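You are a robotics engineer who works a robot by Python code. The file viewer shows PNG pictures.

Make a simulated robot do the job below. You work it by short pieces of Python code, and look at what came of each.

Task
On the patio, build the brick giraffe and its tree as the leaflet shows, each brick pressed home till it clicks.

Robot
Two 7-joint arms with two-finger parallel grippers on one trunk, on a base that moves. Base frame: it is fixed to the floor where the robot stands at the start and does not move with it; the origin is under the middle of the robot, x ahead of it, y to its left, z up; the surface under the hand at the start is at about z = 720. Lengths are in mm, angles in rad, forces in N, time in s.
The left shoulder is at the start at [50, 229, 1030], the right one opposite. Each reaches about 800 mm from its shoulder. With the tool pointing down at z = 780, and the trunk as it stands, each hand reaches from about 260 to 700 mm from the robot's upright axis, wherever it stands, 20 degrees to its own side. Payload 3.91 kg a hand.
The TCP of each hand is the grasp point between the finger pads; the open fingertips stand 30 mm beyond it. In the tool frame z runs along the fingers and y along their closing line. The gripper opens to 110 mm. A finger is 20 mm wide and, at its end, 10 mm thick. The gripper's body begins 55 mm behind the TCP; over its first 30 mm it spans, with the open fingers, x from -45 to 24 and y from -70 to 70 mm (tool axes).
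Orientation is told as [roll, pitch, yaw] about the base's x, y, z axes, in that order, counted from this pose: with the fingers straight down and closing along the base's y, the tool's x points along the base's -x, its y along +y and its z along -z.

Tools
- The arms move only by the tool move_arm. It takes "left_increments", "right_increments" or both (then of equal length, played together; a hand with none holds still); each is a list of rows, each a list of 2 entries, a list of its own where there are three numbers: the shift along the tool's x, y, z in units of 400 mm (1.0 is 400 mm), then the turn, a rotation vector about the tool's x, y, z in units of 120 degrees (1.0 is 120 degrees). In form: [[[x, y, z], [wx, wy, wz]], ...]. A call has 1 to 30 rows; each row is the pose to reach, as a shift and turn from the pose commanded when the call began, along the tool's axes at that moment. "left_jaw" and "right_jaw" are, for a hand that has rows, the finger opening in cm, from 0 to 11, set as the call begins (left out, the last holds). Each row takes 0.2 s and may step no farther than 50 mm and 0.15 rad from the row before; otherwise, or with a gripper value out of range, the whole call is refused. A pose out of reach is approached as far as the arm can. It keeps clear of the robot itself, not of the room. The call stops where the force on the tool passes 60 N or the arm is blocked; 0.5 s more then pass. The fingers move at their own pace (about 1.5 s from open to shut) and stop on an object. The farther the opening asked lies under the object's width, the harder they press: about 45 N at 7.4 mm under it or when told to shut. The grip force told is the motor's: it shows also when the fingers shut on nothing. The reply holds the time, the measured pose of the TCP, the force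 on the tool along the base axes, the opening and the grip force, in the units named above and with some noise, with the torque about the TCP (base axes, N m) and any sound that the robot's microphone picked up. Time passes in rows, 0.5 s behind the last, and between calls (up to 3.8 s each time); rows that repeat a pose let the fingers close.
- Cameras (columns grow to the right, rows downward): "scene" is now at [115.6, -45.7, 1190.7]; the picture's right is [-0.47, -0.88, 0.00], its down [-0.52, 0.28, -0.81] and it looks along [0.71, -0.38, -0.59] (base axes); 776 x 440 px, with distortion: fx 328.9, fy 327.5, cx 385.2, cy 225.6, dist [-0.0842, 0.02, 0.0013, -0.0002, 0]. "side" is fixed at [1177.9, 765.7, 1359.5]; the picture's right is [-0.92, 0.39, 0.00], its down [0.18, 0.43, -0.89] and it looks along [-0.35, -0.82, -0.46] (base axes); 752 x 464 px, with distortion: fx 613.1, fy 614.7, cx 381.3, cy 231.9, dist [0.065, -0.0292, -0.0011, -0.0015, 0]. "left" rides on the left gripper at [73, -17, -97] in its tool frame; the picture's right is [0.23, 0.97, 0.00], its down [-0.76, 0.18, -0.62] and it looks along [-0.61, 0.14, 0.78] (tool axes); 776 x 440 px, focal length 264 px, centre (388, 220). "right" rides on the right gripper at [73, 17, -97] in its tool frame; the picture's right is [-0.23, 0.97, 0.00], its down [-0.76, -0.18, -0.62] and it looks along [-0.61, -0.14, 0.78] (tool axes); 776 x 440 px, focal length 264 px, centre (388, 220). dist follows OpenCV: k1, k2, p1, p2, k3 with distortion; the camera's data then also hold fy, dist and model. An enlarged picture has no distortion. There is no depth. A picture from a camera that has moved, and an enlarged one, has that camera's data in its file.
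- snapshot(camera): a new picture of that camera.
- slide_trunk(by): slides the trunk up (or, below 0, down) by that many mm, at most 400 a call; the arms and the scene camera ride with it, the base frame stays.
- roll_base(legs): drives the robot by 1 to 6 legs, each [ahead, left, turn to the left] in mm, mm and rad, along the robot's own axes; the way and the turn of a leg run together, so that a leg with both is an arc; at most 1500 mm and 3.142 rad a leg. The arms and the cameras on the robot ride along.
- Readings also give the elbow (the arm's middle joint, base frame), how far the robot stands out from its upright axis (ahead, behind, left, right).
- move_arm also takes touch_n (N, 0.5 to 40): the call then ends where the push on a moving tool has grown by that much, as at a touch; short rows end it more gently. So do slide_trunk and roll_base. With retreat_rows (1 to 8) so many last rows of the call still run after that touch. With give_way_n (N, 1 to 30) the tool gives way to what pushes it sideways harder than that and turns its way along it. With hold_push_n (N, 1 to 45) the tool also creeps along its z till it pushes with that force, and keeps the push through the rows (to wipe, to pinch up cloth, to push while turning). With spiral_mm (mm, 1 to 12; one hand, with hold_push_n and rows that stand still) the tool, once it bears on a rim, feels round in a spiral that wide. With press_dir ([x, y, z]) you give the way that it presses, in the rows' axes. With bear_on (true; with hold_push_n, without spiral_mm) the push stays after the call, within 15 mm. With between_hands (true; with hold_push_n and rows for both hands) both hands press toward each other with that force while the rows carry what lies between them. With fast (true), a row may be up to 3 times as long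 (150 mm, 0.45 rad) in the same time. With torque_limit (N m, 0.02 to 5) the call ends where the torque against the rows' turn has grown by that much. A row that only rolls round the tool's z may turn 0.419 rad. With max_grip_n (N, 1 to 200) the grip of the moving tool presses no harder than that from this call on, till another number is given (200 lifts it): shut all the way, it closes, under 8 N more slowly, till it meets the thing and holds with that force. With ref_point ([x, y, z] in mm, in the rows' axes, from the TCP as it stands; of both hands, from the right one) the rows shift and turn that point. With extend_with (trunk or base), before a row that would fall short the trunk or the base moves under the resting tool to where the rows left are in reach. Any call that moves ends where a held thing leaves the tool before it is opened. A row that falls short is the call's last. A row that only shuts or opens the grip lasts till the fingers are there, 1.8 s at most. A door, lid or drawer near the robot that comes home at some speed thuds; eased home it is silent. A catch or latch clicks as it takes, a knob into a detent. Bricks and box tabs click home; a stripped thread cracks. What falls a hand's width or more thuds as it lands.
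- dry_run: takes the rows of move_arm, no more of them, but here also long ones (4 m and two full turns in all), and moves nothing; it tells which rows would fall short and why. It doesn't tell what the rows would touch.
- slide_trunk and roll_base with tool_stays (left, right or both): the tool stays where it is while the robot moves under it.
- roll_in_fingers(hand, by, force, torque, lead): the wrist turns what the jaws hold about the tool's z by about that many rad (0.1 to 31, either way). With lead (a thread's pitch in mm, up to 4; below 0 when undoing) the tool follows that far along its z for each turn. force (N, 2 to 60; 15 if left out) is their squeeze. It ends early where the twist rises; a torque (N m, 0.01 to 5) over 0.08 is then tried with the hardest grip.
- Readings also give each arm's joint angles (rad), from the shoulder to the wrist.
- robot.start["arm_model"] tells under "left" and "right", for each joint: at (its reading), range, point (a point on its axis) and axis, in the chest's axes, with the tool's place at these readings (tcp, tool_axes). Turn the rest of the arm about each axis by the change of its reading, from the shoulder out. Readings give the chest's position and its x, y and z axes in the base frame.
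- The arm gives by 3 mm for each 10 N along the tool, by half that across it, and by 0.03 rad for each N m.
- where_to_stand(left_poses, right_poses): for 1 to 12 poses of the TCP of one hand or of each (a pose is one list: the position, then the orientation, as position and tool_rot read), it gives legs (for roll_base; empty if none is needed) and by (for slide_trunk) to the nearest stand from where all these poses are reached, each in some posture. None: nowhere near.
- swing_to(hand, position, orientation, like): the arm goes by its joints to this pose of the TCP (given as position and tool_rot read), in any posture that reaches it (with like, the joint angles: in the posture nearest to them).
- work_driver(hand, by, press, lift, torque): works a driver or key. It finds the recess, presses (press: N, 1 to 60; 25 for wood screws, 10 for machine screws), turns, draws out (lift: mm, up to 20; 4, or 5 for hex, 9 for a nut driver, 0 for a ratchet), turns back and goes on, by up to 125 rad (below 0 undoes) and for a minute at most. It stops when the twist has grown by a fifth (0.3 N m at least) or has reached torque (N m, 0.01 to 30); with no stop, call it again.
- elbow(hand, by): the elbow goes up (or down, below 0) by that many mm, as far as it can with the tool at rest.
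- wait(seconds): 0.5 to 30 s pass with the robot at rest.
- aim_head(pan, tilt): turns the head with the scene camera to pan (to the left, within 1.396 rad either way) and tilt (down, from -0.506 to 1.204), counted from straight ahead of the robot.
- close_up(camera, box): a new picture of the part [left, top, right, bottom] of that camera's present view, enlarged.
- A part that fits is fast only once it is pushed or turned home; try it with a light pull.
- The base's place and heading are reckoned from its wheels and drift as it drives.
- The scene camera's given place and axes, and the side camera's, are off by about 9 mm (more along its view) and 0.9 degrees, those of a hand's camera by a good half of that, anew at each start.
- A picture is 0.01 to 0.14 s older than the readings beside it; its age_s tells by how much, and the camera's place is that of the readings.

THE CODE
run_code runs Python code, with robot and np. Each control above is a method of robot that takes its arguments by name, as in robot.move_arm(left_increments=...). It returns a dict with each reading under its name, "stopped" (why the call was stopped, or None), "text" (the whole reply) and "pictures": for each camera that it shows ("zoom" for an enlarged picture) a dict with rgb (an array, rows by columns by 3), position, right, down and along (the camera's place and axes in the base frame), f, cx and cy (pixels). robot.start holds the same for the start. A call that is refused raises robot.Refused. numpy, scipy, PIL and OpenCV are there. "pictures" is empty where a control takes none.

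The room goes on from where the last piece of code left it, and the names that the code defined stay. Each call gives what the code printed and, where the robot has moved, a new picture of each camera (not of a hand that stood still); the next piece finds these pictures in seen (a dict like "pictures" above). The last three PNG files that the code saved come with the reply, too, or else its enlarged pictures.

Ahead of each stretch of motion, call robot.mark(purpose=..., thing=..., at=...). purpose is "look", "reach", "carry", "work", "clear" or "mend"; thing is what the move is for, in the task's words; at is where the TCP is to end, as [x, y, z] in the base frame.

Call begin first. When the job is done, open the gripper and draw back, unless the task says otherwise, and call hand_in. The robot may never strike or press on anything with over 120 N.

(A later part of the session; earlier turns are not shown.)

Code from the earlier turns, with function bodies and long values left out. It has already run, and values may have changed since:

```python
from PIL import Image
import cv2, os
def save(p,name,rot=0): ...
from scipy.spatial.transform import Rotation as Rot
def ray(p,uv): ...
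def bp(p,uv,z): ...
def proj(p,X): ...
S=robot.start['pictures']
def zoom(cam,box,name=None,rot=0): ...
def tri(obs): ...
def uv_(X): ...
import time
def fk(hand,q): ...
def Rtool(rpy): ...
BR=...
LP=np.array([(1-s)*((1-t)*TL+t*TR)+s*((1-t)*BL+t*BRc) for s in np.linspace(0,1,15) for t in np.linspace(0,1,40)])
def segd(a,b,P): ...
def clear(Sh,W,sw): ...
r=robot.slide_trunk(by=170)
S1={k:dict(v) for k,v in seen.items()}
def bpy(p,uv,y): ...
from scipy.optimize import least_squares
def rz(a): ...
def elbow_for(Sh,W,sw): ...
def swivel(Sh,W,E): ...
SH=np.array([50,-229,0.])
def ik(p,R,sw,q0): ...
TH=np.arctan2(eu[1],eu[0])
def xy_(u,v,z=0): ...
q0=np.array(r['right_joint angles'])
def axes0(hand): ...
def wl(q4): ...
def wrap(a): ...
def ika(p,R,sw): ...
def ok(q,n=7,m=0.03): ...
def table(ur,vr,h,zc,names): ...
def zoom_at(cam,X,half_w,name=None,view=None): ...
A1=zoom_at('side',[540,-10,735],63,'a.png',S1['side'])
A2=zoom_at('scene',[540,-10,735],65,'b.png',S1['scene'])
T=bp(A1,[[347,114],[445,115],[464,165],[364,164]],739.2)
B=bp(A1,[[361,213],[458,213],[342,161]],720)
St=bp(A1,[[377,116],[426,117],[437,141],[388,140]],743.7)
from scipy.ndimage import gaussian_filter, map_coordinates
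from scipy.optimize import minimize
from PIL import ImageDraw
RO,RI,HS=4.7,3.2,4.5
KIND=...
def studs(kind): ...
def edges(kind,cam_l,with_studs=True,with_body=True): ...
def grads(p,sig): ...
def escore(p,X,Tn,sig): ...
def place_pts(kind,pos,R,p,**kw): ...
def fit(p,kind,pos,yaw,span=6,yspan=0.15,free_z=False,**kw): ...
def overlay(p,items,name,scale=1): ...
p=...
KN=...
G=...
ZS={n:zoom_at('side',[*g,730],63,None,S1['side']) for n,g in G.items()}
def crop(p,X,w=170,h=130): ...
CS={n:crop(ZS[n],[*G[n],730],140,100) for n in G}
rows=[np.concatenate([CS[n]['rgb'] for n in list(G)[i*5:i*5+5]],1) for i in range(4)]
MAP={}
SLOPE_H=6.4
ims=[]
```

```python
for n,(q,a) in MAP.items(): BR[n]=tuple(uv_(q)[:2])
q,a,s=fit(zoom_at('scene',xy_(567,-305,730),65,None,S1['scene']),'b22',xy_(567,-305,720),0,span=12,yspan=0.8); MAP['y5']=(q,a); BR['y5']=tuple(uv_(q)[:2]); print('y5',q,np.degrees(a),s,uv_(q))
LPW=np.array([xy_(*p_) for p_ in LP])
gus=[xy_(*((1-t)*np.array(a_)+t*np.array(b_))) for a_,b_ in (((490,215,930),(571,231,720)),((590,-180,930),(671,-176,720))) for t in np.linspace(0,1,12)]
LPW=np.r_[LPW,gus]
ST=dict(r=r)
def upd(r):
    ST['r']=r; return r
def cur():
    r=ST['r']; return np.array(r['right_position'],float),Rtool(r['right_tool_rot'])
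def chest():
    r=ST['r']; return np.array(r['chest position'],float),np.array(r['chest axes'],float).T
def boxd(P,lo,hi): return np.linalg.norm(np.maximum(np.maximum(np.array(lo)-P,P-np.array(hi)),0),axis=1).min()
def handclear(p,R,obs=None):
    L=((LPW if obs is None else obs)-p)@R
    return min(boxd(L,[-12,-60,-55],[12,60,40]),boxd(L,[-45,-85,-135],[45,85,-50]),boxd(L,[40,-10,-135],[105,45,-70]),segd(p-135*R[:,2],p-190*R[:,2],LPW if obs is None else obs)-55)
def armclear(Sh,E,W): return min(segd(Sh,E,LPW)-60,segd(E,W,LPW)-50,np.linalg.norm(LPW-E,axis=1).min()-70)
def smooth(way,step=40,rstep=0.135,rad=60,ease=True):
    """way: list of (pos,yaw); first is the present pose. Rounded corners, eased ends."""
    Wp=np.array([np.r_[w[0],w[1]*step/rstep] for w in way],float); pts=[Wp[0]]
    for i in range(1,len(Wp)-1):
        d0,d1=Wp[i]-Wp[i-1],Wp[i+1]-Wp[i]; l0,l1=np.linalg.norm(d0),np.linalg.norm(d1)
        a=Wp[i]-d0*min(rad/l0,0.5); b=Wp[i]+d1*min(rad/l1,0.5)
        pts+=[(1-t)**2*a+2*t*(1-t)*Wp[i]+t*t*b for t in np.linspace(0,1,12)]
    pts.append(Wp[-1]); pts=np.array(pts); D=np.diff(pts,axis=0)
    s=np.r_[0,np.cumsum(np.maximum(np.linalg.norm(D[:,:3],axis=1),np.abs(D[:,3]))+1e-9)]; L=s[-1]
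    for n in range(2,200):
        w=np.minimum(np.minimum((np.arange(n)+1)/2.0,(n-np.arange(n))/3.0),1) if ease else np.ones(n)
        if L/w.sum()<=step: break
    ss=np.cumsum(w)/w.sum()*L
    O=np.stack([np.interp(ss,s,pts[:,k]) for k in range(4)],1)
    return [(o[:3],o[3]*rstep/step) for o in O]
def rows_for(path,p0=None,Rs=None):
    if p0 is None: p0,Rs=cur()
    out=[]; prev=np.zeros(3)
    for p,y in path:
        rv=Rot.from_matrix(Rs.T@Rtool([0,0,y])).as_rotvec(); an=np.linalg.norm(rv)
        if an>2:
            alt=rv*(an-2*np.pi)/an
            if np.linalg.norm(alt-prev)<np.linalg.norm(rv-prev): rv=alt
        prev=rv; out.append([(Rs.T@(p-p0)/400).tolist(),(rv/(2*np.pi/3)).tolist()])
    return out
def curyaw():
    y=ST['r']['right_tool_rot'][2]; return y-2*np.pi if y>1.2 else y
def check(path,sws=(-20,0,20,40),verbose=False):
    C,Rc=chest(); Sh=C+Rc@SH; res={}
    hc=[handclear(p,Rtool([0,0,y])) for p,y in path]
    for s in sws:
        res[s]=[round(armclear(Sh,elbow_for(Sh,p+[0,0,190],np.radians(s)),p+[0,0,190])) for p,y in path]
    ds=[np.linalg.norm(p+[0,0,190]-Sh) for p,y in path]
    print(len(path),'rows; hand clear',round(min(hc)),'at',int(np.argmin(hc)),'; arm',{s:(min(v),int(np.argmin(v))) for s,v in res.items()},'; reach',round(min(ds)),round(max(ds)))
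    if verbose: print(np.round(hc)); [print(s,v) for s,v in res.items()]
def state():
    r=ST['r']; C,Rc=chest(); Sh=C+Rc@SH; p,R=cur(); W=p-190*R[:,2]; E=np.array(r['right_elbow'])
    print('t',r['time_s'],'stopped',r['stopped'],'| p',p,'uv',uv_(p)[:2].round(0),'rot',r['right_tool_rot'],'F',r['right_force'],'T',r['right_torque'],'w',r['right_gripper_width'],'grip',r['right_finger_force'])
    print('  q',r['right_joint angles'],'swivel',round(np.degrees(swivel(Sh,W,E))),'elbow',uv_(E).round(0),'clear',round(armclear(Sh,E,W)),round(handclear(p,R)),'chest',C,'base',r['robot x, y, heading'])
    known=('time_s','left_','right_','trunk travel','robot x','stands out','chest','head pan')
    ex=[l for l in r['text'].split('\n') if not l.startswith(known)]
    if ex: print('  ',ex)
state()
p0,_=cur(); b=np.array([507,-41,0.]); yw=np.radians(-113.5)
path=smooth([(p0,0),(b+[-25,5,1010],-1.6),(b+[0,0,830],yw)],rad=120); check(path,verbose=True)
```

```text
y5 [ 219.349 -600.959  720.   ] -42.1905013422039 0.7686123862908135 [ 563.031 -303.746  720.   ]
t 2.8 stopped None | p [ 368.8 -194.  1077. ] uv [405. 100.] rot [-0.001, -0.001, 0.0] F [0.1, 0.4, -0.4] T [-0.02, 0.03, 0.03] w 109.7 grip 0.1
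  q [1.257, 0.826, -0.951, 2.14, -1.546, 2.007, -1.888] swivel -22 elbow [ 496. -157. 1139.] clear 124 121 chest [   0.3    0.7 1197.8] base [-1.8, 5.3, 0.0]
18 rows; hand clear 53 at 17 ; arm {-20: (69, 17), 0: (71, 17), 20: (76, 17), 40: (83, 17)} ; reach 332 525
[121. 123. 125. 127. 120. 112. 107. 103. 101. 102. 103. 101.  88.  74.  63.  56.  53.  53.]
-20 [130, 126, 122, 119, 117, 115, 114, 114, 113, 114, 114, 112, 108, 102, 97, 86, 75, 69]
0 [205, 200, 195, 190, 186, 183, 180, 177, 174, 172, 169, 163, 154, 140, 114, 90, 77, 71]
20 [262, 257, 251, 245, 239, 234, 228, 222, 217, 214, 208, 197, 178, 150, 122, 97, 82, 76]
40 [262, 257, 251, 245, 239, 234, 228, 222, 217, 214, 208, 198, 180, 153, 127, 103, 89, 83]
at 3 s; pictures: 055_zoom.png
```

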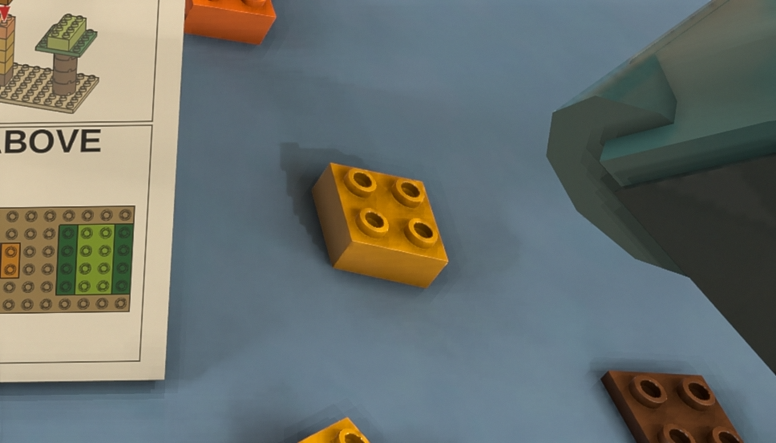

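```python
CAL=[]
v=robot.snapshot(camera='right')['pictures']['right']
for X in ([640,-70,730],[507,-41,730],MAP['y5'][0]+[0,0,10]):
    z=zoom_at('right',X,65,None,v); CAL.append(dict(pic=z,p=cur()[0],R=cur()[1],ep=0))
def go(path,**kw):
    assert len(path)<=30
    return upd(robot.move_arm(right_increments=rows_for(path),**kw))
path=smooth([(p0,0),(b+[-25,5,1010],-1.6),(b+[0,0,820],yw)],rad=120)
robot.mark(purpose="reach",thing="brown 2x2 brick (giraffe's hoof, step 2)",at=[507,-41,753])
go(path,right_jaw=6.0); state()
```

```text
t 6.9 stopped None | p [505.6 -40.7 818.8] uv [405. 305.] rot [-0.004, -0.002, -1.98] F [-0.7, -0.1, 0.4] T [0.02, -0.03, -0.01] w 60.1 grip 0.1
  q [1.178, 0.218, -1.566, 1.187, -1.897, 1.358, -0.159] swivel -7 elbow [ 436.   16. 1082.] clear 66 52 chest [  -0.3    0.9 1196.1] base [-1.8, 5.3, 0.0]
   ["right joints allow a turn about the tool's z of: [3.491, -2.793]"]
at 7 s; pictures: scene, right, side, 057_zoom.png, 058_zoom.png, 059_zoom.png
```

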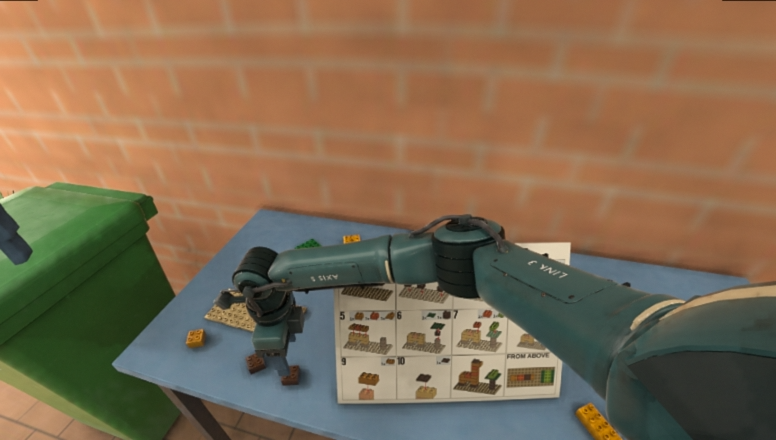

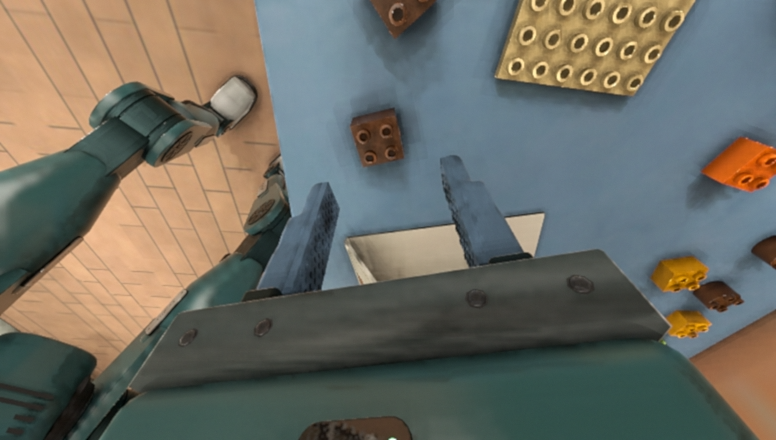

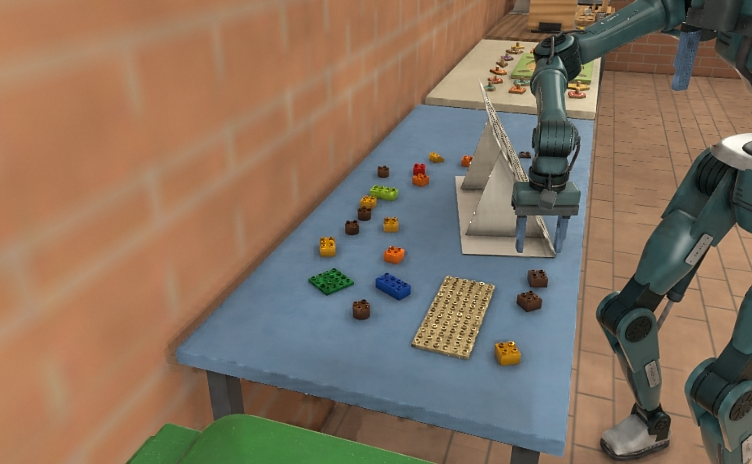

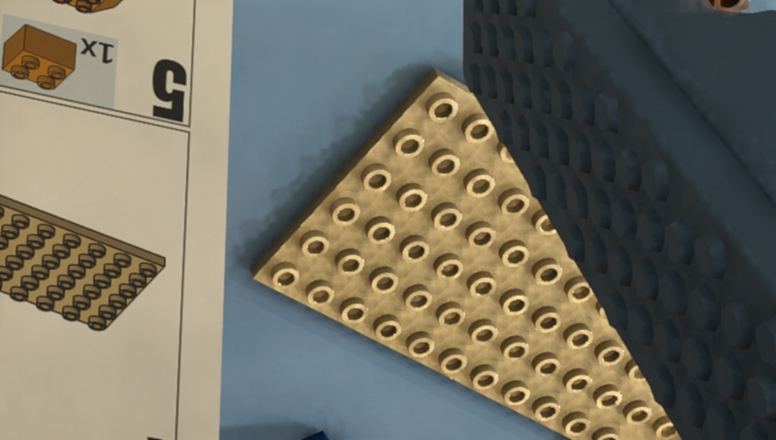

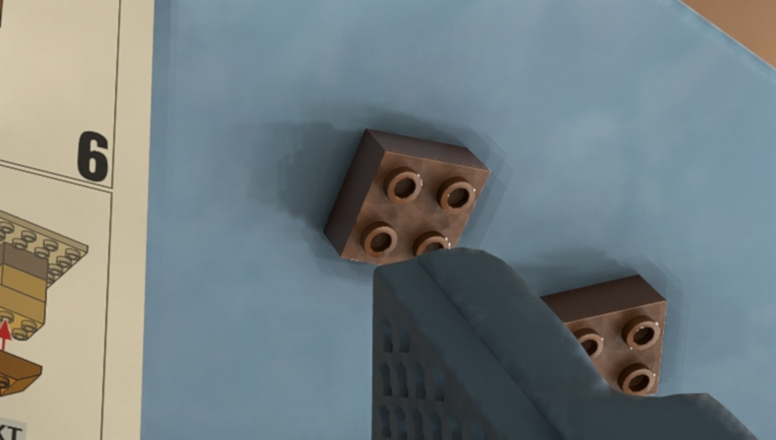

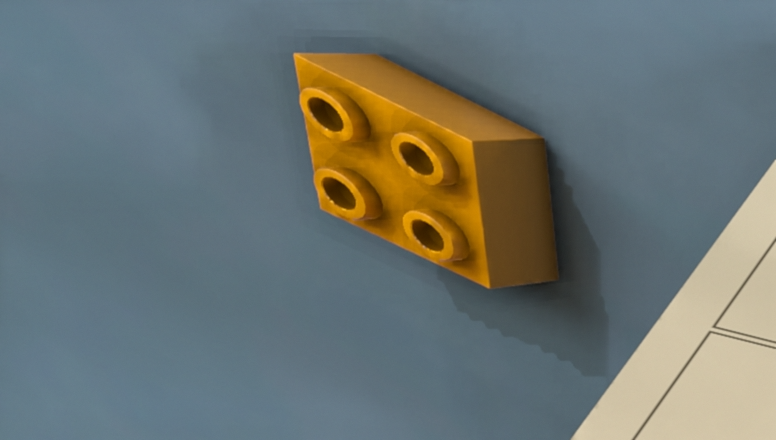

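```python
v=seen['right']; print(v['position'],cur()[0]+cur()[1]@np.array([73,17,-97.]))
for box,nm in (([312,100,442,174],'a.png'),([485,0,705,125],'b.png'),([290,140,490,254],'c.png'),([340,0,470,74],None),([646,120,776,194],None),([630,250,776,340],None)):
    z=zoom('right',box,nm); CAL.append(dict(pic=z,p=cur()[0],R=cur()[1],ep=0))
def jac(q):
    t,R,_=fk('right',q); J=np.zeros((6,7))
    for i in range(7):
        d=np.zeros(7);d[i]=1e-5; t2,R2,_=fk('right',q+d); J[:3,i]=(t2-t)/1e-5/1000; J[3:,i]=Rot.from_matrix(R2@R.T).as_rotvec()/1e-5
    return t,R,J
def simik(q,path,C,Rc):
    q=np.array(q,float); out=[]
    for p,y in path:
        pt=Rc.T@(p-C); Rt=Rc.T@Rtool([0,0,y])
        for it in range(30):
            t,R,J=jac(q); e=np.r_[(pt-t)/1000,Rot.from_matrix(Rt@R.T).as_rotvec()]
            if np.linalg.norm(e)<1e-5: break
            dq=J.T@np.linalg.solve(J@J.T+1e-5*np.eye(6),e); dq*=min(1,0.05/np.abs(dq).max()); q=q+dq
        out.append(q.copy())
    return out
Q=simik(q0,path,*chest()); print(Q[-1],np.degrees(swivel(SH,*fk('right',Q[-1])[2][[5,3]])))
```

```text
[551.8  20.4 916.3] [550.675  19.532 915.585]
[ 0.991  0.189 -1.238  1.187 -2.172  1.533 -0.248] -28.296860526432422
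at 7 s; pictures: a.png, b.png, c.png
```

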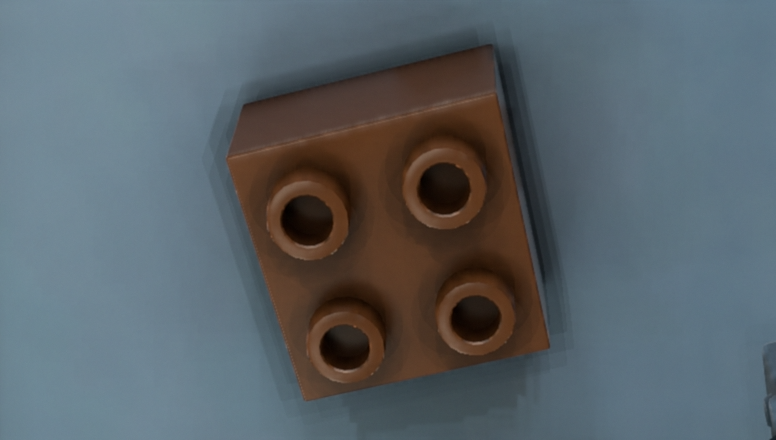

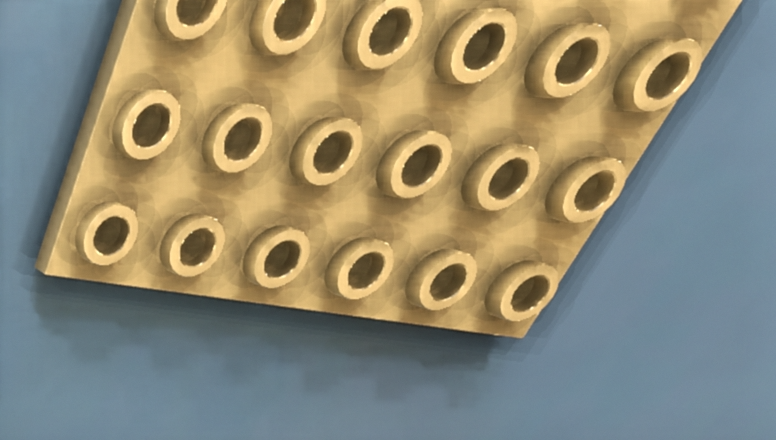

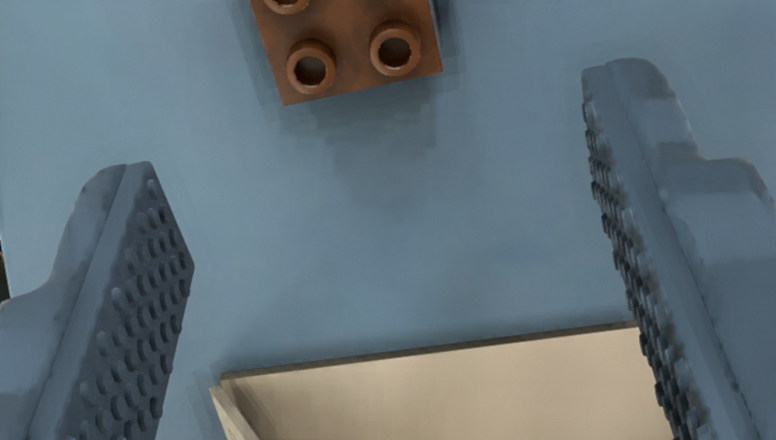

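```python
RI=2.9
# nominal camera in tool frame: columns right, down, along
_al=-np.array([73,17,-97.]); _al/=np.linalg.norm(_al); _rt=np.cross(_al,[0,0,1]); _rt/=np.linalg.norm(_rt)
if _rt[1]<0:_rt=-_rt
RC0=np.stack([_rt,np.cross(_al,_rt),_al],1); print(RC0.T, (cur()[1].T@np.stack([v['right'],v['down'],v['along']],1)).T)
RC0=Rot.from_matrix(np.mean([c['R'].T@np.stack([c['pic']['right'],c['pic']['down'],c['pic']['along']],1) for c in (CAL[0],CAL[4])],0)).as_matrix(); print(RC0.T)
HE=np.zeros(6)
def camt(he=None):
    he=HE if he is None else he
    return np.array([73,17,-97.])+he[:3],Rot.from_rotvec(he[3:]).as_matrix()@RC0
def posed(pic,p,R,he=None):
    t,Rc=camt(he); q=dict(pic); q['position']=p+R@t; M=R@Rc; q['right'],q['down'],q['along']=M[:,0],M[:,1],M[:,2]; return q
def ring_fit(p,c,R=np.eye(3),rad=1.5):
    t=np.linspace(0,2*np.pi,40,endpoint=False); U=np.stack([np.cos(t),np.sin(t),0*t],1)@R.T; Tn=np.stack([-np.sin(t),np.cos(t),0*t],1)@R.T
    X=np.r_[c+RO*U,c+RI*U]; Tn=np.r_[Tn,Tn]; uv=proj(p,X); H,W=p['rgb'].shape[:2]
    mm=p['f']/((c-p['position'])@p['along'])
    if uv.min()<3 or uv[:,0].max()>W-4 or uv[:,1].max()>H-4: return None
    t=proj(p,X+0.2*Tn)-uv; t/=np.linalg.norm(t,axis=1,keepdims=True); nx,ny=-t[:,1],t[:,0]
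    def sc(D,sig):
        D=np.atleast_2d(D); uu=uv[None,:,0]+D[:,0:1]; vv=uv[None,:,1]+D[:,1:2]
        g=[map_coordinates(G_,[vv,uu],order=1,cval=0) for G_ in grads(p,sig)]
        gn=np.sqrt(np.maximum(g[0]*nx*nx+2*g[1]*nx*ny+g[2]*ny*ny,0)); gt=np.sqrt(np.maximum(g[0]*ny*ny-2*g[1]*nx*ny+g[2]*nx*nx,0))
        w=np.r_[np.full(40,0.6),np.full(40,1.4)]
        return ((np.tanh(gn/0.06)-0.5*np.tanh(gt/0.06))*w).mean(1)
    sig=round(max(1.0,0.25*mm)*2)/2; g=np.arange(-rad,rad+1e-6,0.2)*mm; D=np.array([(a,b) for a in g for b in g]); d=D[np.argmax(sc(D,sig))]
    s=minimize(lambda d:-sc(d,sig)[0],d,method='Nelder-Mead',options=dict(initial_simplex=d+np.r_[np.zeros((1,2)),0.15*mm*np.eye(2)],xatol=0.03,fatol=1e-5))
    return proj(p,c)+s.x,-s.fun
def stud_obs(p,kind,pos,R,thr=0.35,rad=1.5,skip=None):
    if np.isscalar(R): R=rz(R)
    out=[]
    for i,s in enumerate(studs(kind)):
        if skip and skip(s): continue
        c=pos+R@s
        if (c-p['position'])@p['along']<20: continue
        o=ring_fit(p,c,R,rad)
        if o and o[1]>thr: out.append((s,o[0],o[1]))
    return out
def draw_obs(p,obs,name):
    im=Image.fromarray(p['rgb']); d=ImageDraw.Draw(im)
    for s,uv,sc in obs: d.ellipse([uv[0]-1.5,uv[1]-1.5,uv[0]+1.5,uv[1]+1.5],fill=(0,255,0)); d.text((uv[0]+4,uv[1]+4),'%.2f'%sc,fill=(255,0,0))
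    im.save(name)
zp=zoom_at('side',[700,-15,730],80,None,S1['side']); zp2=zp
pl=np.mean([[812.3,38],[657.4,-130.5],[584.8,-68.1],[739.9,101.9]],0)
PLs=fit(zp,'base',[*pl,720],np.arctan2(169,155),span=4.5,yspan=0); print('plate side',PLs,np.degrees(PLs[1]))
OB=[]
for ci,name,kind,g in ((0,'plate','base',PLs[:2]),(1,'br2','b22',MAP['br2']),(3,'br2','b22',MAP['br2']),(4,'plate','base',PLs[:2]),(2,'y5','b22',MAP['y5']),(7,'or1','b22',MAP['or1']),(8,'y3','b22',MAP['y3'])):
    c=CAL[ci]; pz=posed(c['pic'],c['p'],c['R']); q,a,s=fit(pz,kind,g[0],g[1],span=7.5 if kind=='base' else 15,yspan=0); o=stud_obs(pz,kind,q,a,thr=0.3)
    print(ci,name,q,np.degrees(a),round(s,2),len(o)); OB.append((ci,name,kind,o,q,a))
    if ci in (0,4,3): draw_obs(pz,o,{0:'a.png',4:'b.png',3:'c.png'}[ci])
```

```text
[[-0.227  0.974  0.   ]
 [-0.771 -0.179 -0.611]
 [-0.596 -0.139  0.791]] [[-0.229  0.974 -0.   ]
 [-0.762 -0.179 -0.622]
 [-0.606 -0.142  0.783]]
[[-0.227  0.974 -0.   ]
 [-0.762 -0.178 -0.622]
 [-0.606 -0.141  0.783]]
plate side (array([701.397, -12.542, 720.   ]), np.float64(0.8172414508925515), np.float64(0.7248285072715873)) 46.824485979291126
0 plate [698.907  -5.36  720.   ] 46.74565788943088 0.36 44
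1 br2 [503.325 -38.429 720.   ] -23.62445053895413 0.57 4
3 br2 [501.609 -34.18  720.   ] -23.49270780735544 0.54 4
4 plate [707.993 -10.902 720.   ] 46.7233926146635 0.1 13
2 y5 [ 219.987 -589.924  720.   ] -42.08964014051467 0.71 4
7 or1 [ 719.203 -223.52   720.   ] 40.0369763980014 0.22 1
8 y3 [ 666.741 -349.049  720.   ] -22.0456763181254 0.3 2
at 7 s; pictures: a.png, c.png, b.png
```

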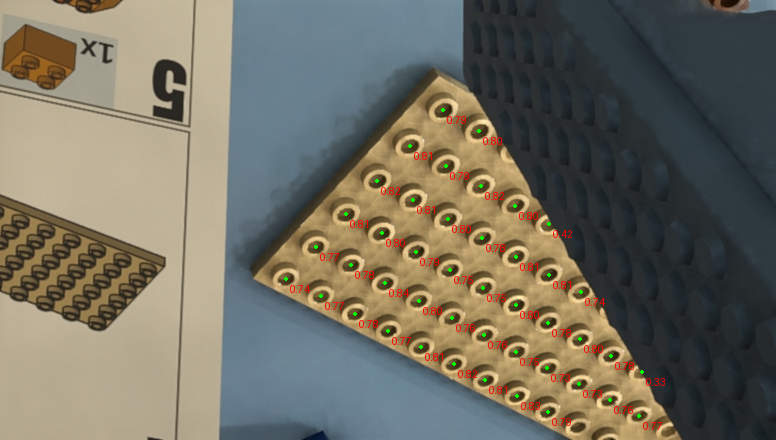

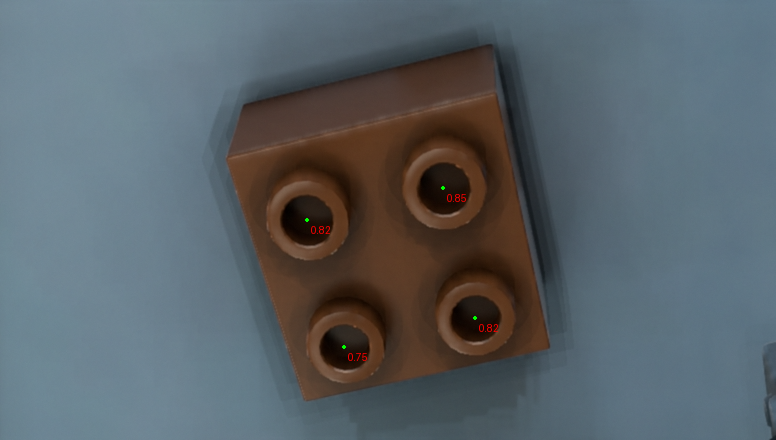

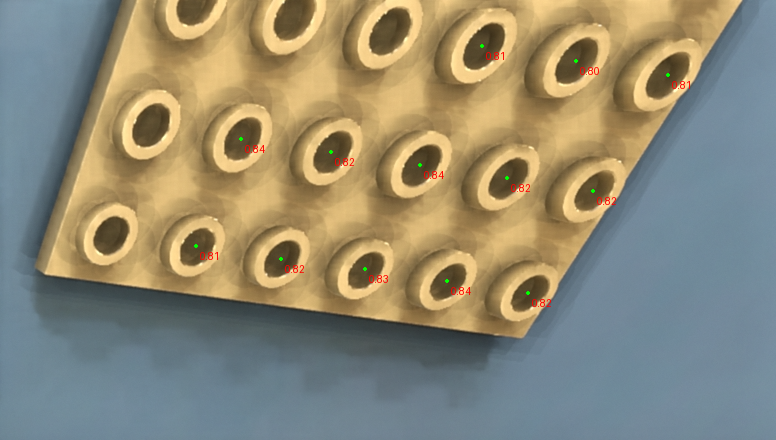

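```python
OB=[o for o in OB if o[0] in (0,1,2,3)]
c=CAL[4]; pz=posed(c['pic'],c['p'],c['R']); q,a,s=fit(pz,'base',[696.3,0,720],PLs[1],span=1.5,yspan=0); o=stud_obs(pz,'base',q,a,thr=0.5); print(q,np.degrees(a),s,len(o)); OB.append((4,'plate','base',o,q,a))
def ba(OB,fixz=None,verbose=True):
    names=sorted(set(o[1] for o in OB)); init={o[1]:(o[4],o[5]) for o in OB}
    views=sorted(set(tuple(CAL[o[0]]['p']) for o in OB))
    x0=np.r_[HE,ZT,np.concatenate([[*init[n][0][:2],init[n][1]] for n in names]),np.zeros(6*len(views))]
    def f(x):
        res=[x[:3]/4,x[3:6]/0.008,[(x[6]-720)/10]]; dv=x[7+3*len(names):].reshape(-1,6)
        res+= [(dv[:,:3]/0.7).ravel(),(dv[:,3:]/0.0015).ravel()]
        for ci,n,kind,o,_,_ in OB:
            o=[t for t in o if t[2]>0.55]
            if not o: continue
            c=CAL[ci]; d=dv[views.index(tuple(c['p']))]; pz=posed(c['pic'],c['p']+d[:3],Rot.from_rotvec(d[3:]).as_matrix()@c['R'],x[:6])
            k=7+3*names.index(n); X=np.array([t[0] for t in o])@rz(x[k+2]).T+[x[k],x[k+1],x[6]]
            res.append(((proj(pz,X).reshape(-1,2)-np.array([t[1] for t in o]))/0.5).ravel())
        return np.concatenate(res)
    s=least_squares(f,x0,loss='soft_l1',x_scale='jac'); cov=np.linalg.inv(s.jac.T@s.jac); sd=np.sqrt(np.diag(cov))
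    if verbose:
        print('HE',s.x[:3],np.degrees(s.x[3:6]),'sd',sd[:3],np.degrees(sd[3:6]),'ZT',s.x[6],sd[6],'rms',np.sqrt(np.mean(s.fun**2)))
        for i,n in enumerate(names): print(n,s.x[7+3*i:9+3*i],np.degrees(s.x[9+3*i]))
        print(s.x[7+3*len(names):].reshape(-1,6))
    return s.x[:6],s.x[6],{n:s.x[7+3*i:10+3*i] for i,n in enumerate(names)}
ZT=720.
he,zt,ob=ba(OB)
HE=he; ZT=zt
pz=posed(CAL[5]['pic'],np.zeros(3),np.eye(3))
def bpy_(p,uv,y): return bpy(p,uv,y)[0]
print('left finger tip corners',bpy_(pz,(150,162),-30),bpy_(pz,(194,266),-30),' right',bpy_(pz,(583,70),30))
print(proj(pz,[[10,-30,30],[-10,-30,30],[10,30,30],[-10,30,30]]))
```

```text
[696.272   0.161 720.   ] 46.76413979428985 0.11414829070027062 15
HE [ 1.69   0.684 -0.322] [-0.302 -0.028 -0.037] sd [0.663 1.594 3.745] [0.097 0.093 0.431] ZT 717.9931515635193 3.785468358827755 rms 0.3978656000215913
br2 [502.934 -34.032] -23.362246350658925
plate [700.009  -0.659] 46.77605662582441
y5 [ 219.005 -586.135] -41.988101008384646
[[-0.031 -0.005 -0.184  0.001 -0.     0.001]
 [ 0.031  0.005  0.194  0.     0.001 -0.001]]
left finger tip corners [ 10.571 -30.     28.622] [ -7.966 -30.     28.399]  right [16.481 30.    16.959]
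[[153.106 160.491]
 [199.858 270.257]
 [572.449  71.137]
 [587.723 194.179]]
at 7 s; pictures: none, as the robot has not moved
```

```python
p0,_=cur(); tgt=np.array([*ob['br2'][:2],756.0]); yw=ob['br2'][2]-np.pi/2
path=smooth([(p0,curyaw()),(tgt+[0,0,30],yw),(tgt,yw)],step=20,rad=15); check(path,(-10,))
go(path); state()
def hold(n=1,**kw): return upd(robot.move_arm(right_increments=[[[0,0,0],[0,0,0]]]*n,**kw))
hold(1,right_jaw=2.0); state()
z=zoom('right',[323,135,453,209],'a.png'); CAL.append(dict(pic=z,p=cur()[0],R=cur()[1],ep=0))
zoom_at('side',tgt-[0,0,20],63,'b.png',S1['side'])
```

```text
5 rows; hand clear 53 at 0 ; arm {-10: (50, 4)} ; reach 531 553
t 8.2 stopped None | p [505.3 -33.4 755.6] uv [400. 311.] rot [-0.004, -0.002, -1.978] F [0.3, -0.8, -0.5] T [0.02, -0.01, 0.03] w 60.1 grip 0.1
  q [1.084, 0.131, -1.604, 0.998, -1.937, 1.239, -0.225] swivel -9 elbow [ 411.   27. 1051.] clear 49 55 chest [  -0.3    0.9 1196.1] base [-1.8, 5.3, 0.0]
   ["right joints allow a turn about the tool's z of: [3.316, -2.793]"]
t 9.2 stopped None | p [505.  -33.2 755.6] uv [400. 310.] rot [0.006, -0.002, -1.979] F [0.2, 0.1, -0.1] T [-0.04, 0.01, -0.01] w 30.2 grip 45.2
  q [1.086, 0.133, -1.609, 1.007, -1.946, 1.237, -0.213] swivel -9 elbow [ 409.   27. 1051.] clear 51 55 chest [  -0.3    0.9 1196.1] base [-1.8, 5.3, 0.0]
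   ["right joints allow a turn about the tool's z of: [3.316, -2.793]"]
at 9 s; pictures: scene, right, side, a.png, b.png
```

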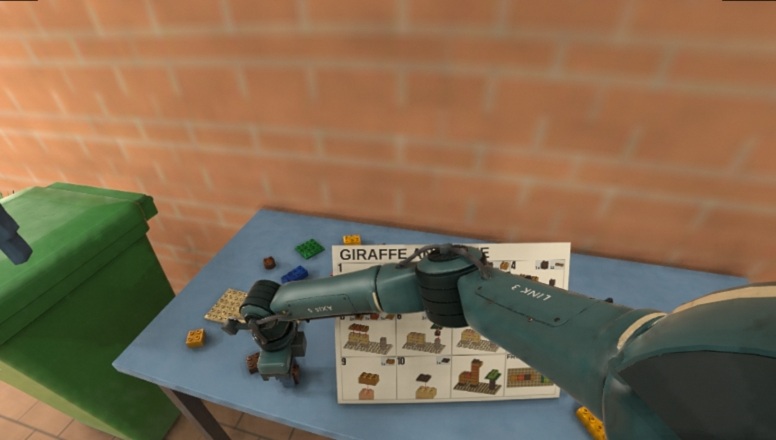

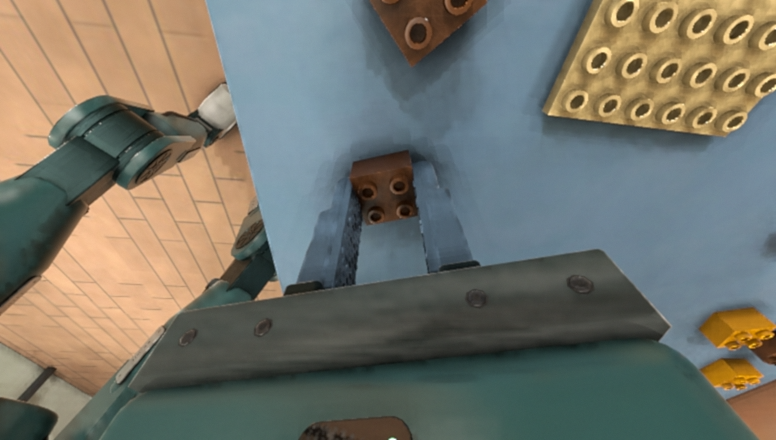

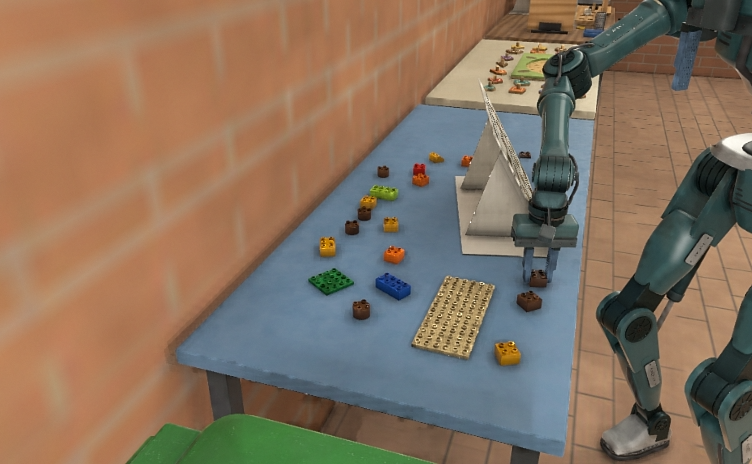

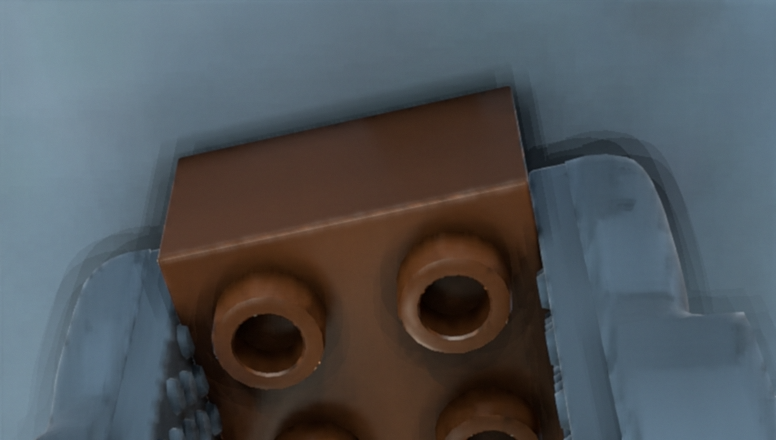

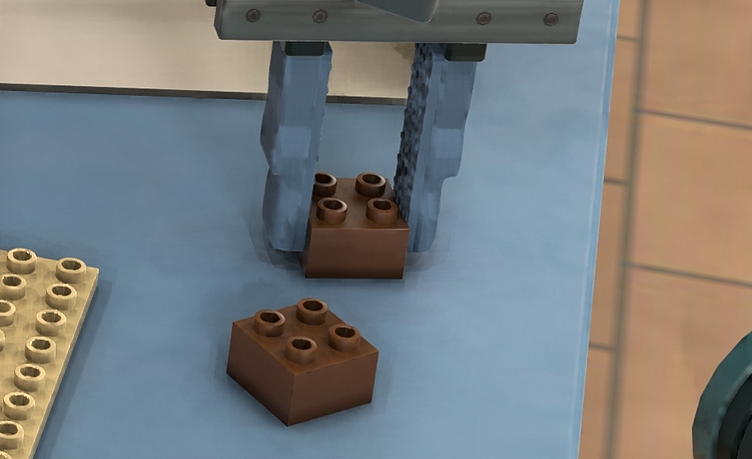

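```python
CAL.pop()
HB=[323,148,453,226]
def grab(box,name=None):
    z=zoom('right',box,name); CAL.append(dict(pic=z,p=cur()[0],R=cur()[1],ep=EP)); return len(CAL)-1
EP=0
def PZ(ci): c=CAL[ci]; return posed(c['pic'],c['p'],c['R'])
i1=grab(HB); i2=grab([536,0,776,140]); i3=grab([360,0,490,74])
pz=PZ(i2); q,a,s=fit(pz,'base',[*ob['plate'][:2],ZT],ob['plate'][2],span=1.5,yspan=0); o=stud_obs(pz,'base',q,a,thr=0.5); print(q,np.degrees(a),len(o)); OB.append((i2,'plate','base',o,q,a)); draw_obs(pz,o,'b.png')
pz=PZ(i1); q,a,s=fit(pz,'b22',[*cur()[0][:2],ZT],ob['br2'][2],span=3,yspan=0); o=stud_obs(pz,'b22',q,a,thr=0.5); print(q,np.degrees(a),len(o),(q-cur()[0])@cur()[1]); OB.append((i1,'br2h','b22',o,q,a))
he,zt,ob=ba(OB); HE=he; ZT=zt
q=np.array([*ob['br2h'][:2],ZT]); print('in tool',(q-cur()[0])@cur()[1])
overlay(PZ(i1),[('b22',q,ob['br2h'][2])],'a.png',2)
```

```text
[700.838   0.423 717.993] 46.69439082909412 14
[505.214 -33.601 717.993] -23.706119871432847 4 [-0.208  0.13  37.609]
HE [ 1.161  0.751 -0.445] [-0.314  0.027 -0.004] sd [0.64  1.574 3.761] [0.073 0.079 0.429] ZT 717.814554977077 3.7852268099201165 rms 0.4909427521819424
br2 [503.414 -33.958] -23.405924923177537
br2h [504.475 -34.597] -23.777509588023577
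plate [700.521  -0.746] 46.72831201217412
y5 [ 218.98  -586.049] -42.02037303860924
[[-0.024 -0.    -0.224  0.001 -0.001  0.   ]
 [-0.536 -0.413  0.322  0.001 -0.     0.   ]
 [ 0.586  0.414 -0.069  0.     0.001 -0.001]]
in tool [-1.415 -0.154 37.788]
at 9 s; pictures: b.png, a.png
```

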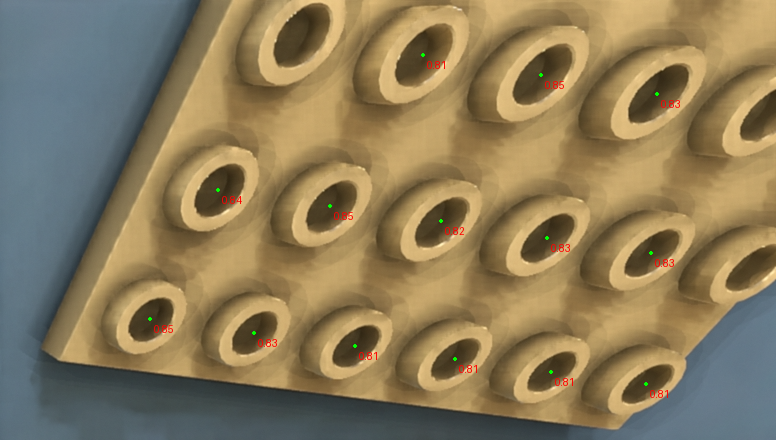

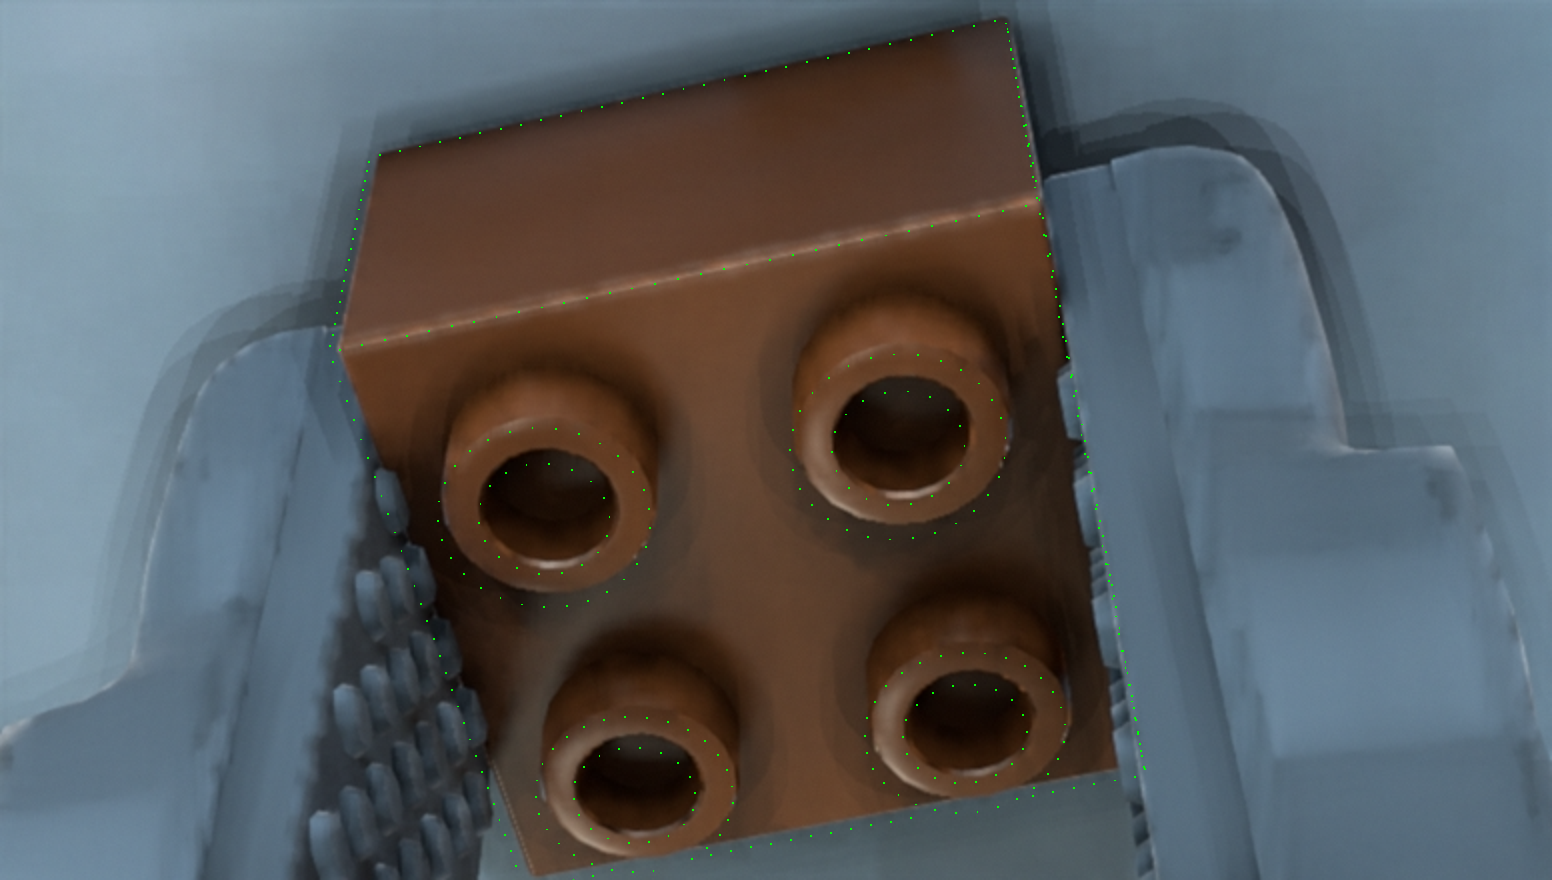

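```python
GAP=0.1
import inspect
def edges(kind,cam_l,with_studs=True,with_body=True):
    nx,ny,h,sh=KIND[kind]; a,b=nx*8-GAP,ny*8-GAP; P=[];Tn=[]
    def seg(p,q):
        p=np.array(p,float);q=np.array(q,float);L=np.linalg.norm(q-p);n=max(int(round(L/1.0)),3)
        for t in (np.arange(n)+.5)/n: P.append(p+t*(q-p));Tn.append((q-p)/L)
    def circ(c,r,a0=0,a1=2*np.pi):
        n=max(int(r*(a1-a0)/1.0),6)
        for t in a0+(a1-a0)*(np.arange(n)+.5)/n: P.append(np.array(c)+r*np.array([np.cos(t),np.sin(t),0]));Tn.append(np.array([-np.sin(t),np.cos(t),0]))
    if with_body:
        if sh=='round':
            circ([0,0,h],a); az=np.arctan2(cam_l[1],cam_l[0]); D=np.hypot(*cam_l[:2])
            if D>a*1.1:
                w=np.arccos(a/D); circ([0,0,0],a,az-w,az+w)
                for s in (-1,1): seg([a*np.cos(az+s*w),a*np.sin(az+s*w),0],[a*np.cos(az+s*w),a*np.sin(az+s*w),h])
        else:
            prof=[(-a,0),(a,0),(a,h),(-a,h)] if sh=='box' else [(-a,0),(a,0),(a,SLOPE_H),(0,h),(-a,h)]
            n=len(prof); vis=[]
            for i in range(n):
                (x0,z0),(x1,z1)=prof[i],prof[(i+1)%n]; vis.append((z1-z0)*(cam_l[0]-x0)-(x1-x0)*(cam_l[2]-z0)>0)
            for i in range(n):
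                (x0,z0),(x1,z1)=prof[i],prof[(i+1)%n]
                if vis[i] or vis[i-1]: seg([x0,-b,z0],[x0,b,z0])
                for s in (-1,1):
                    if vis[i] or s*cam_l[1]>b: seg([x0,s*b,z0],[x1,s*b,z1])
    nb=len(P); SP=studs(kind)
    if nb:
        P_=np.array(P); keep=np.ones(nb,bool); d=cam_l-P_
        for zz in (h+0.3,h+HS/2,h+HS):
            Q=P_+d*((zz-P_[:,2])/d[:,2])[:,None]
            keep&=np.min(np.linalg.norm(Q[:,None,:2]-SP[None,:,:2],axis=2),1)>RO+0.3
        P=[p for p,k in zip(P,keep) if k];Tn=[p for p,k in zip(Tn,keep) if k]
    if with_studs:
        for c in SP: circ(c,RO); circ(c,RI)
    return np.array(P),np.array(Tn)
def pose_from(obs_list,pos,R,free=(0,1,5),w=None):
    """obs_list: [(posed pic, obs)]; free: indices of x,y,z,rx,ry,rz to fit"""
    if np.isscalar(R): R=rz(R)
    free=list(free)
    def mk(x):
        d=np.zeros(6); d[free]=x; return pos+d[:3],Rot.from_rotvec(d[3:]).as_matrix()@R
    def f(x):
        q,Rq=mk(x); return np.concatenate([((proj(pz,np.array([t[0] for t in o])@Rq.T+q).reshape(-1,2)-np.array([t[1] for t in o]))/0.5).ravel() for pz,o in obs_list if o])
    s=least_squares(f,np.zeros(len(free)),loss='soft_l1',x_scale='jac'); q,Rq=mk(s.x); return q,Rq,0.5*np.sqrt(np.mean(s.fun**2))
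for ci,o in ((3,OB[3][3]),(i1,OB[-1][3])):
    pz=PZ(ci); q,Rq,e=pose_from([(pz,o)],np.array([504,-34,ZT]),-0.41); print(ci,q,e,pose_from([(pz,o)],q,Rq,(0,1,2,5))[::2])
    best=[]
    for GAP in np.arange(0,0.8,0.1):
        for dh in np.arange(-1,1.01,0.2):
            P,Tn=place_pts('b22',q,Rq,pz,with_studs=False); top=np.abs(P[:,2]-19.2)<1e-6; P=P+[0,0,dh]
            best.append((escore(pz,P[top]@Rq.T+q,Tn[top]@Rq.T,1.5),GAP,dh))
    best.sort(reverse=True); print(np.array(best[:3])); GAP,dh=best[0][1:]
    P,Tn=place_pts('b22',q,Rq,pz,with_studs=False); bot=np.abs(P[:,2])<1e-6
    print([(round(d,1),round(escore(pz,(P[bot]+[0,0,d])@Rq.T+q,Tn[bot]@Rq.T,1.5),2)) for d in np.arange(-1.5,1.6,0.3)])
```

```text
3 [506.458 -27.248 717.815] 36.08106973768688 (array([486.709, -44.575, 636.855]), np.float64(16.451504448519213))
[[ 0.108  0.1   -0.4  ]
 [ 0.108  0.3   -0.4  ]
 [ 0.107  0.1   -0.6  ]]
[(np.float64(-1.5), np.float64(0.02)), (np.float64(-1.2), np.float64(0.02)), (np.float64(-0.9), np.float64(0.03)), (np.float64(-0.6), np.float64(0.03)), (np.float64(-0.3), np.float64(0.03)), (np.float64(0.0), np.float64(0.03)), (np.float64(0.3), np.float64(0.03)), (np.float64(0.6), np.float64(0.04)), (np.float64(0.9), np.float64(0.04)), (np.float64(1.2), np.float64(0.04)), (np.float64(1.5), np.float64(0.04))]
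9 [505.137 -34.016 717.815] 0.3279206315047833 (array([505.108, -34.056, 717.744]), np.float64(0.32807089601496975))
[[0.619 0.6   0.8  ]
 [0.598 0.5   0.8  ]
 [0.594 0.6   0.6  ]]
[(np.float64(-1.5), np.float64(0.45)), (np.float64(-1.2), np.float64(0.51)), (np.float64(-0.9), np.float64(0.56)), (np.float64(-0.6), np.float64(0.58)), (np.float64(-0.3), np.float64(0.61)), (np.float64(0.0), np.float64(0.69)), (np.float64(0.3), np.float64(0.72)), (np.float64(0.6), np.float64(0.68)), (np.float64(0.9), np.float64(0.53)), (np.float64(1.2), np.float64(0.48)), (np.float64(1.5), np.float64(0.49))]
at 9 s; pictures: none, as the robot has not moved
```

```python
for ci,name,kind,o,q,a in OB:
    if name not in('br2','y5') or ci==1: continue
    pz=PZ(ci); q,Rq,e=pose_from([(pz,o)],q,a); print(ci,q,e,pose_from([(pz,o)],q,Rq,(0,1,2,5))[::2])
    best=[]
    for GAP in np.arange(0,0.8,0.1):
        for dh in np.arange(-1,1.21,0.1):
            P,Tn=place_pts('b22',q,Rq,pz,with_studs=False); top=np.abs(P[:,2]-19.2)<1e-6; P=P+[0,0,dh]
            best.append((escore(pz,P[top]@Rq.T+q,Tn[top]@Rq.T,1.2),GAP,dh))
    best.sort(reverse=True); print(np.array(best[:3])); GAP,dh=best[0][1:]
    P,Tn=place_pts('b22',q,Rq,pz,with_studs=False); bot=np.abs(P[:,2])<1e-6
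    print([(float(round(d,1)),float(round(escore(pz,(P[bot]+[0,0,d])@Rq.T+q,Tn[bot]@Rq.T,1.2),2))) for d in np.arange(-1.5,1.6,0.3)])
    if ci==3:
        GAP=0.1; overlay(pz,[('b22',q,Rq)],'a.png',2)
    else:
        GAP=0.1; overlay(pz,[('b22',q,Rq)],'b.png',2)
```

```text
3 [503.444 -33.735 720.   ] 0.8562510988303668 (array([502.897, -34.382, 717.95 ]), np.float64(0.17232677522886067))
[[ 0.623  0.3   -0.   ]
 [ 0.62   0.3   -0.1  ]
 [ 0.618  0.3    0.1  ]]
[(-1.5, 0.49), (-1.2, 0.51), (-0.9, 0.52), (-0.6, 0.53), (-0.3, 0.54), (0.0, 0.53), (0.3, 0.54), (0.6, 0.57), (0.9, 0.64), (1.2, 0.74), (1.5, 0.8)]
2 [ 218.897 -584.874  720.   ] 0.1742526379770002 (array([ 218.643, -586.226,  718.573]), np.float64(0.08921636306948129))
[[0.87  0.7   0.4  ]
 [0.869 0.7   0.5  ]
 [0.868 0.6   0.6  ]]
[(-1.5, 0.42), (-1.2, 0.49), (-0.9, 0.53), (-0.6, 0.54), (-0.3, 0.66), (0.0, 0.77), (0.3, 0.79), (0.6, 0.75), (0.9, 0.63), (1.2, 0.5), (1.5, 0.43)]
at 9 s; pictures: a.png, b.png
```

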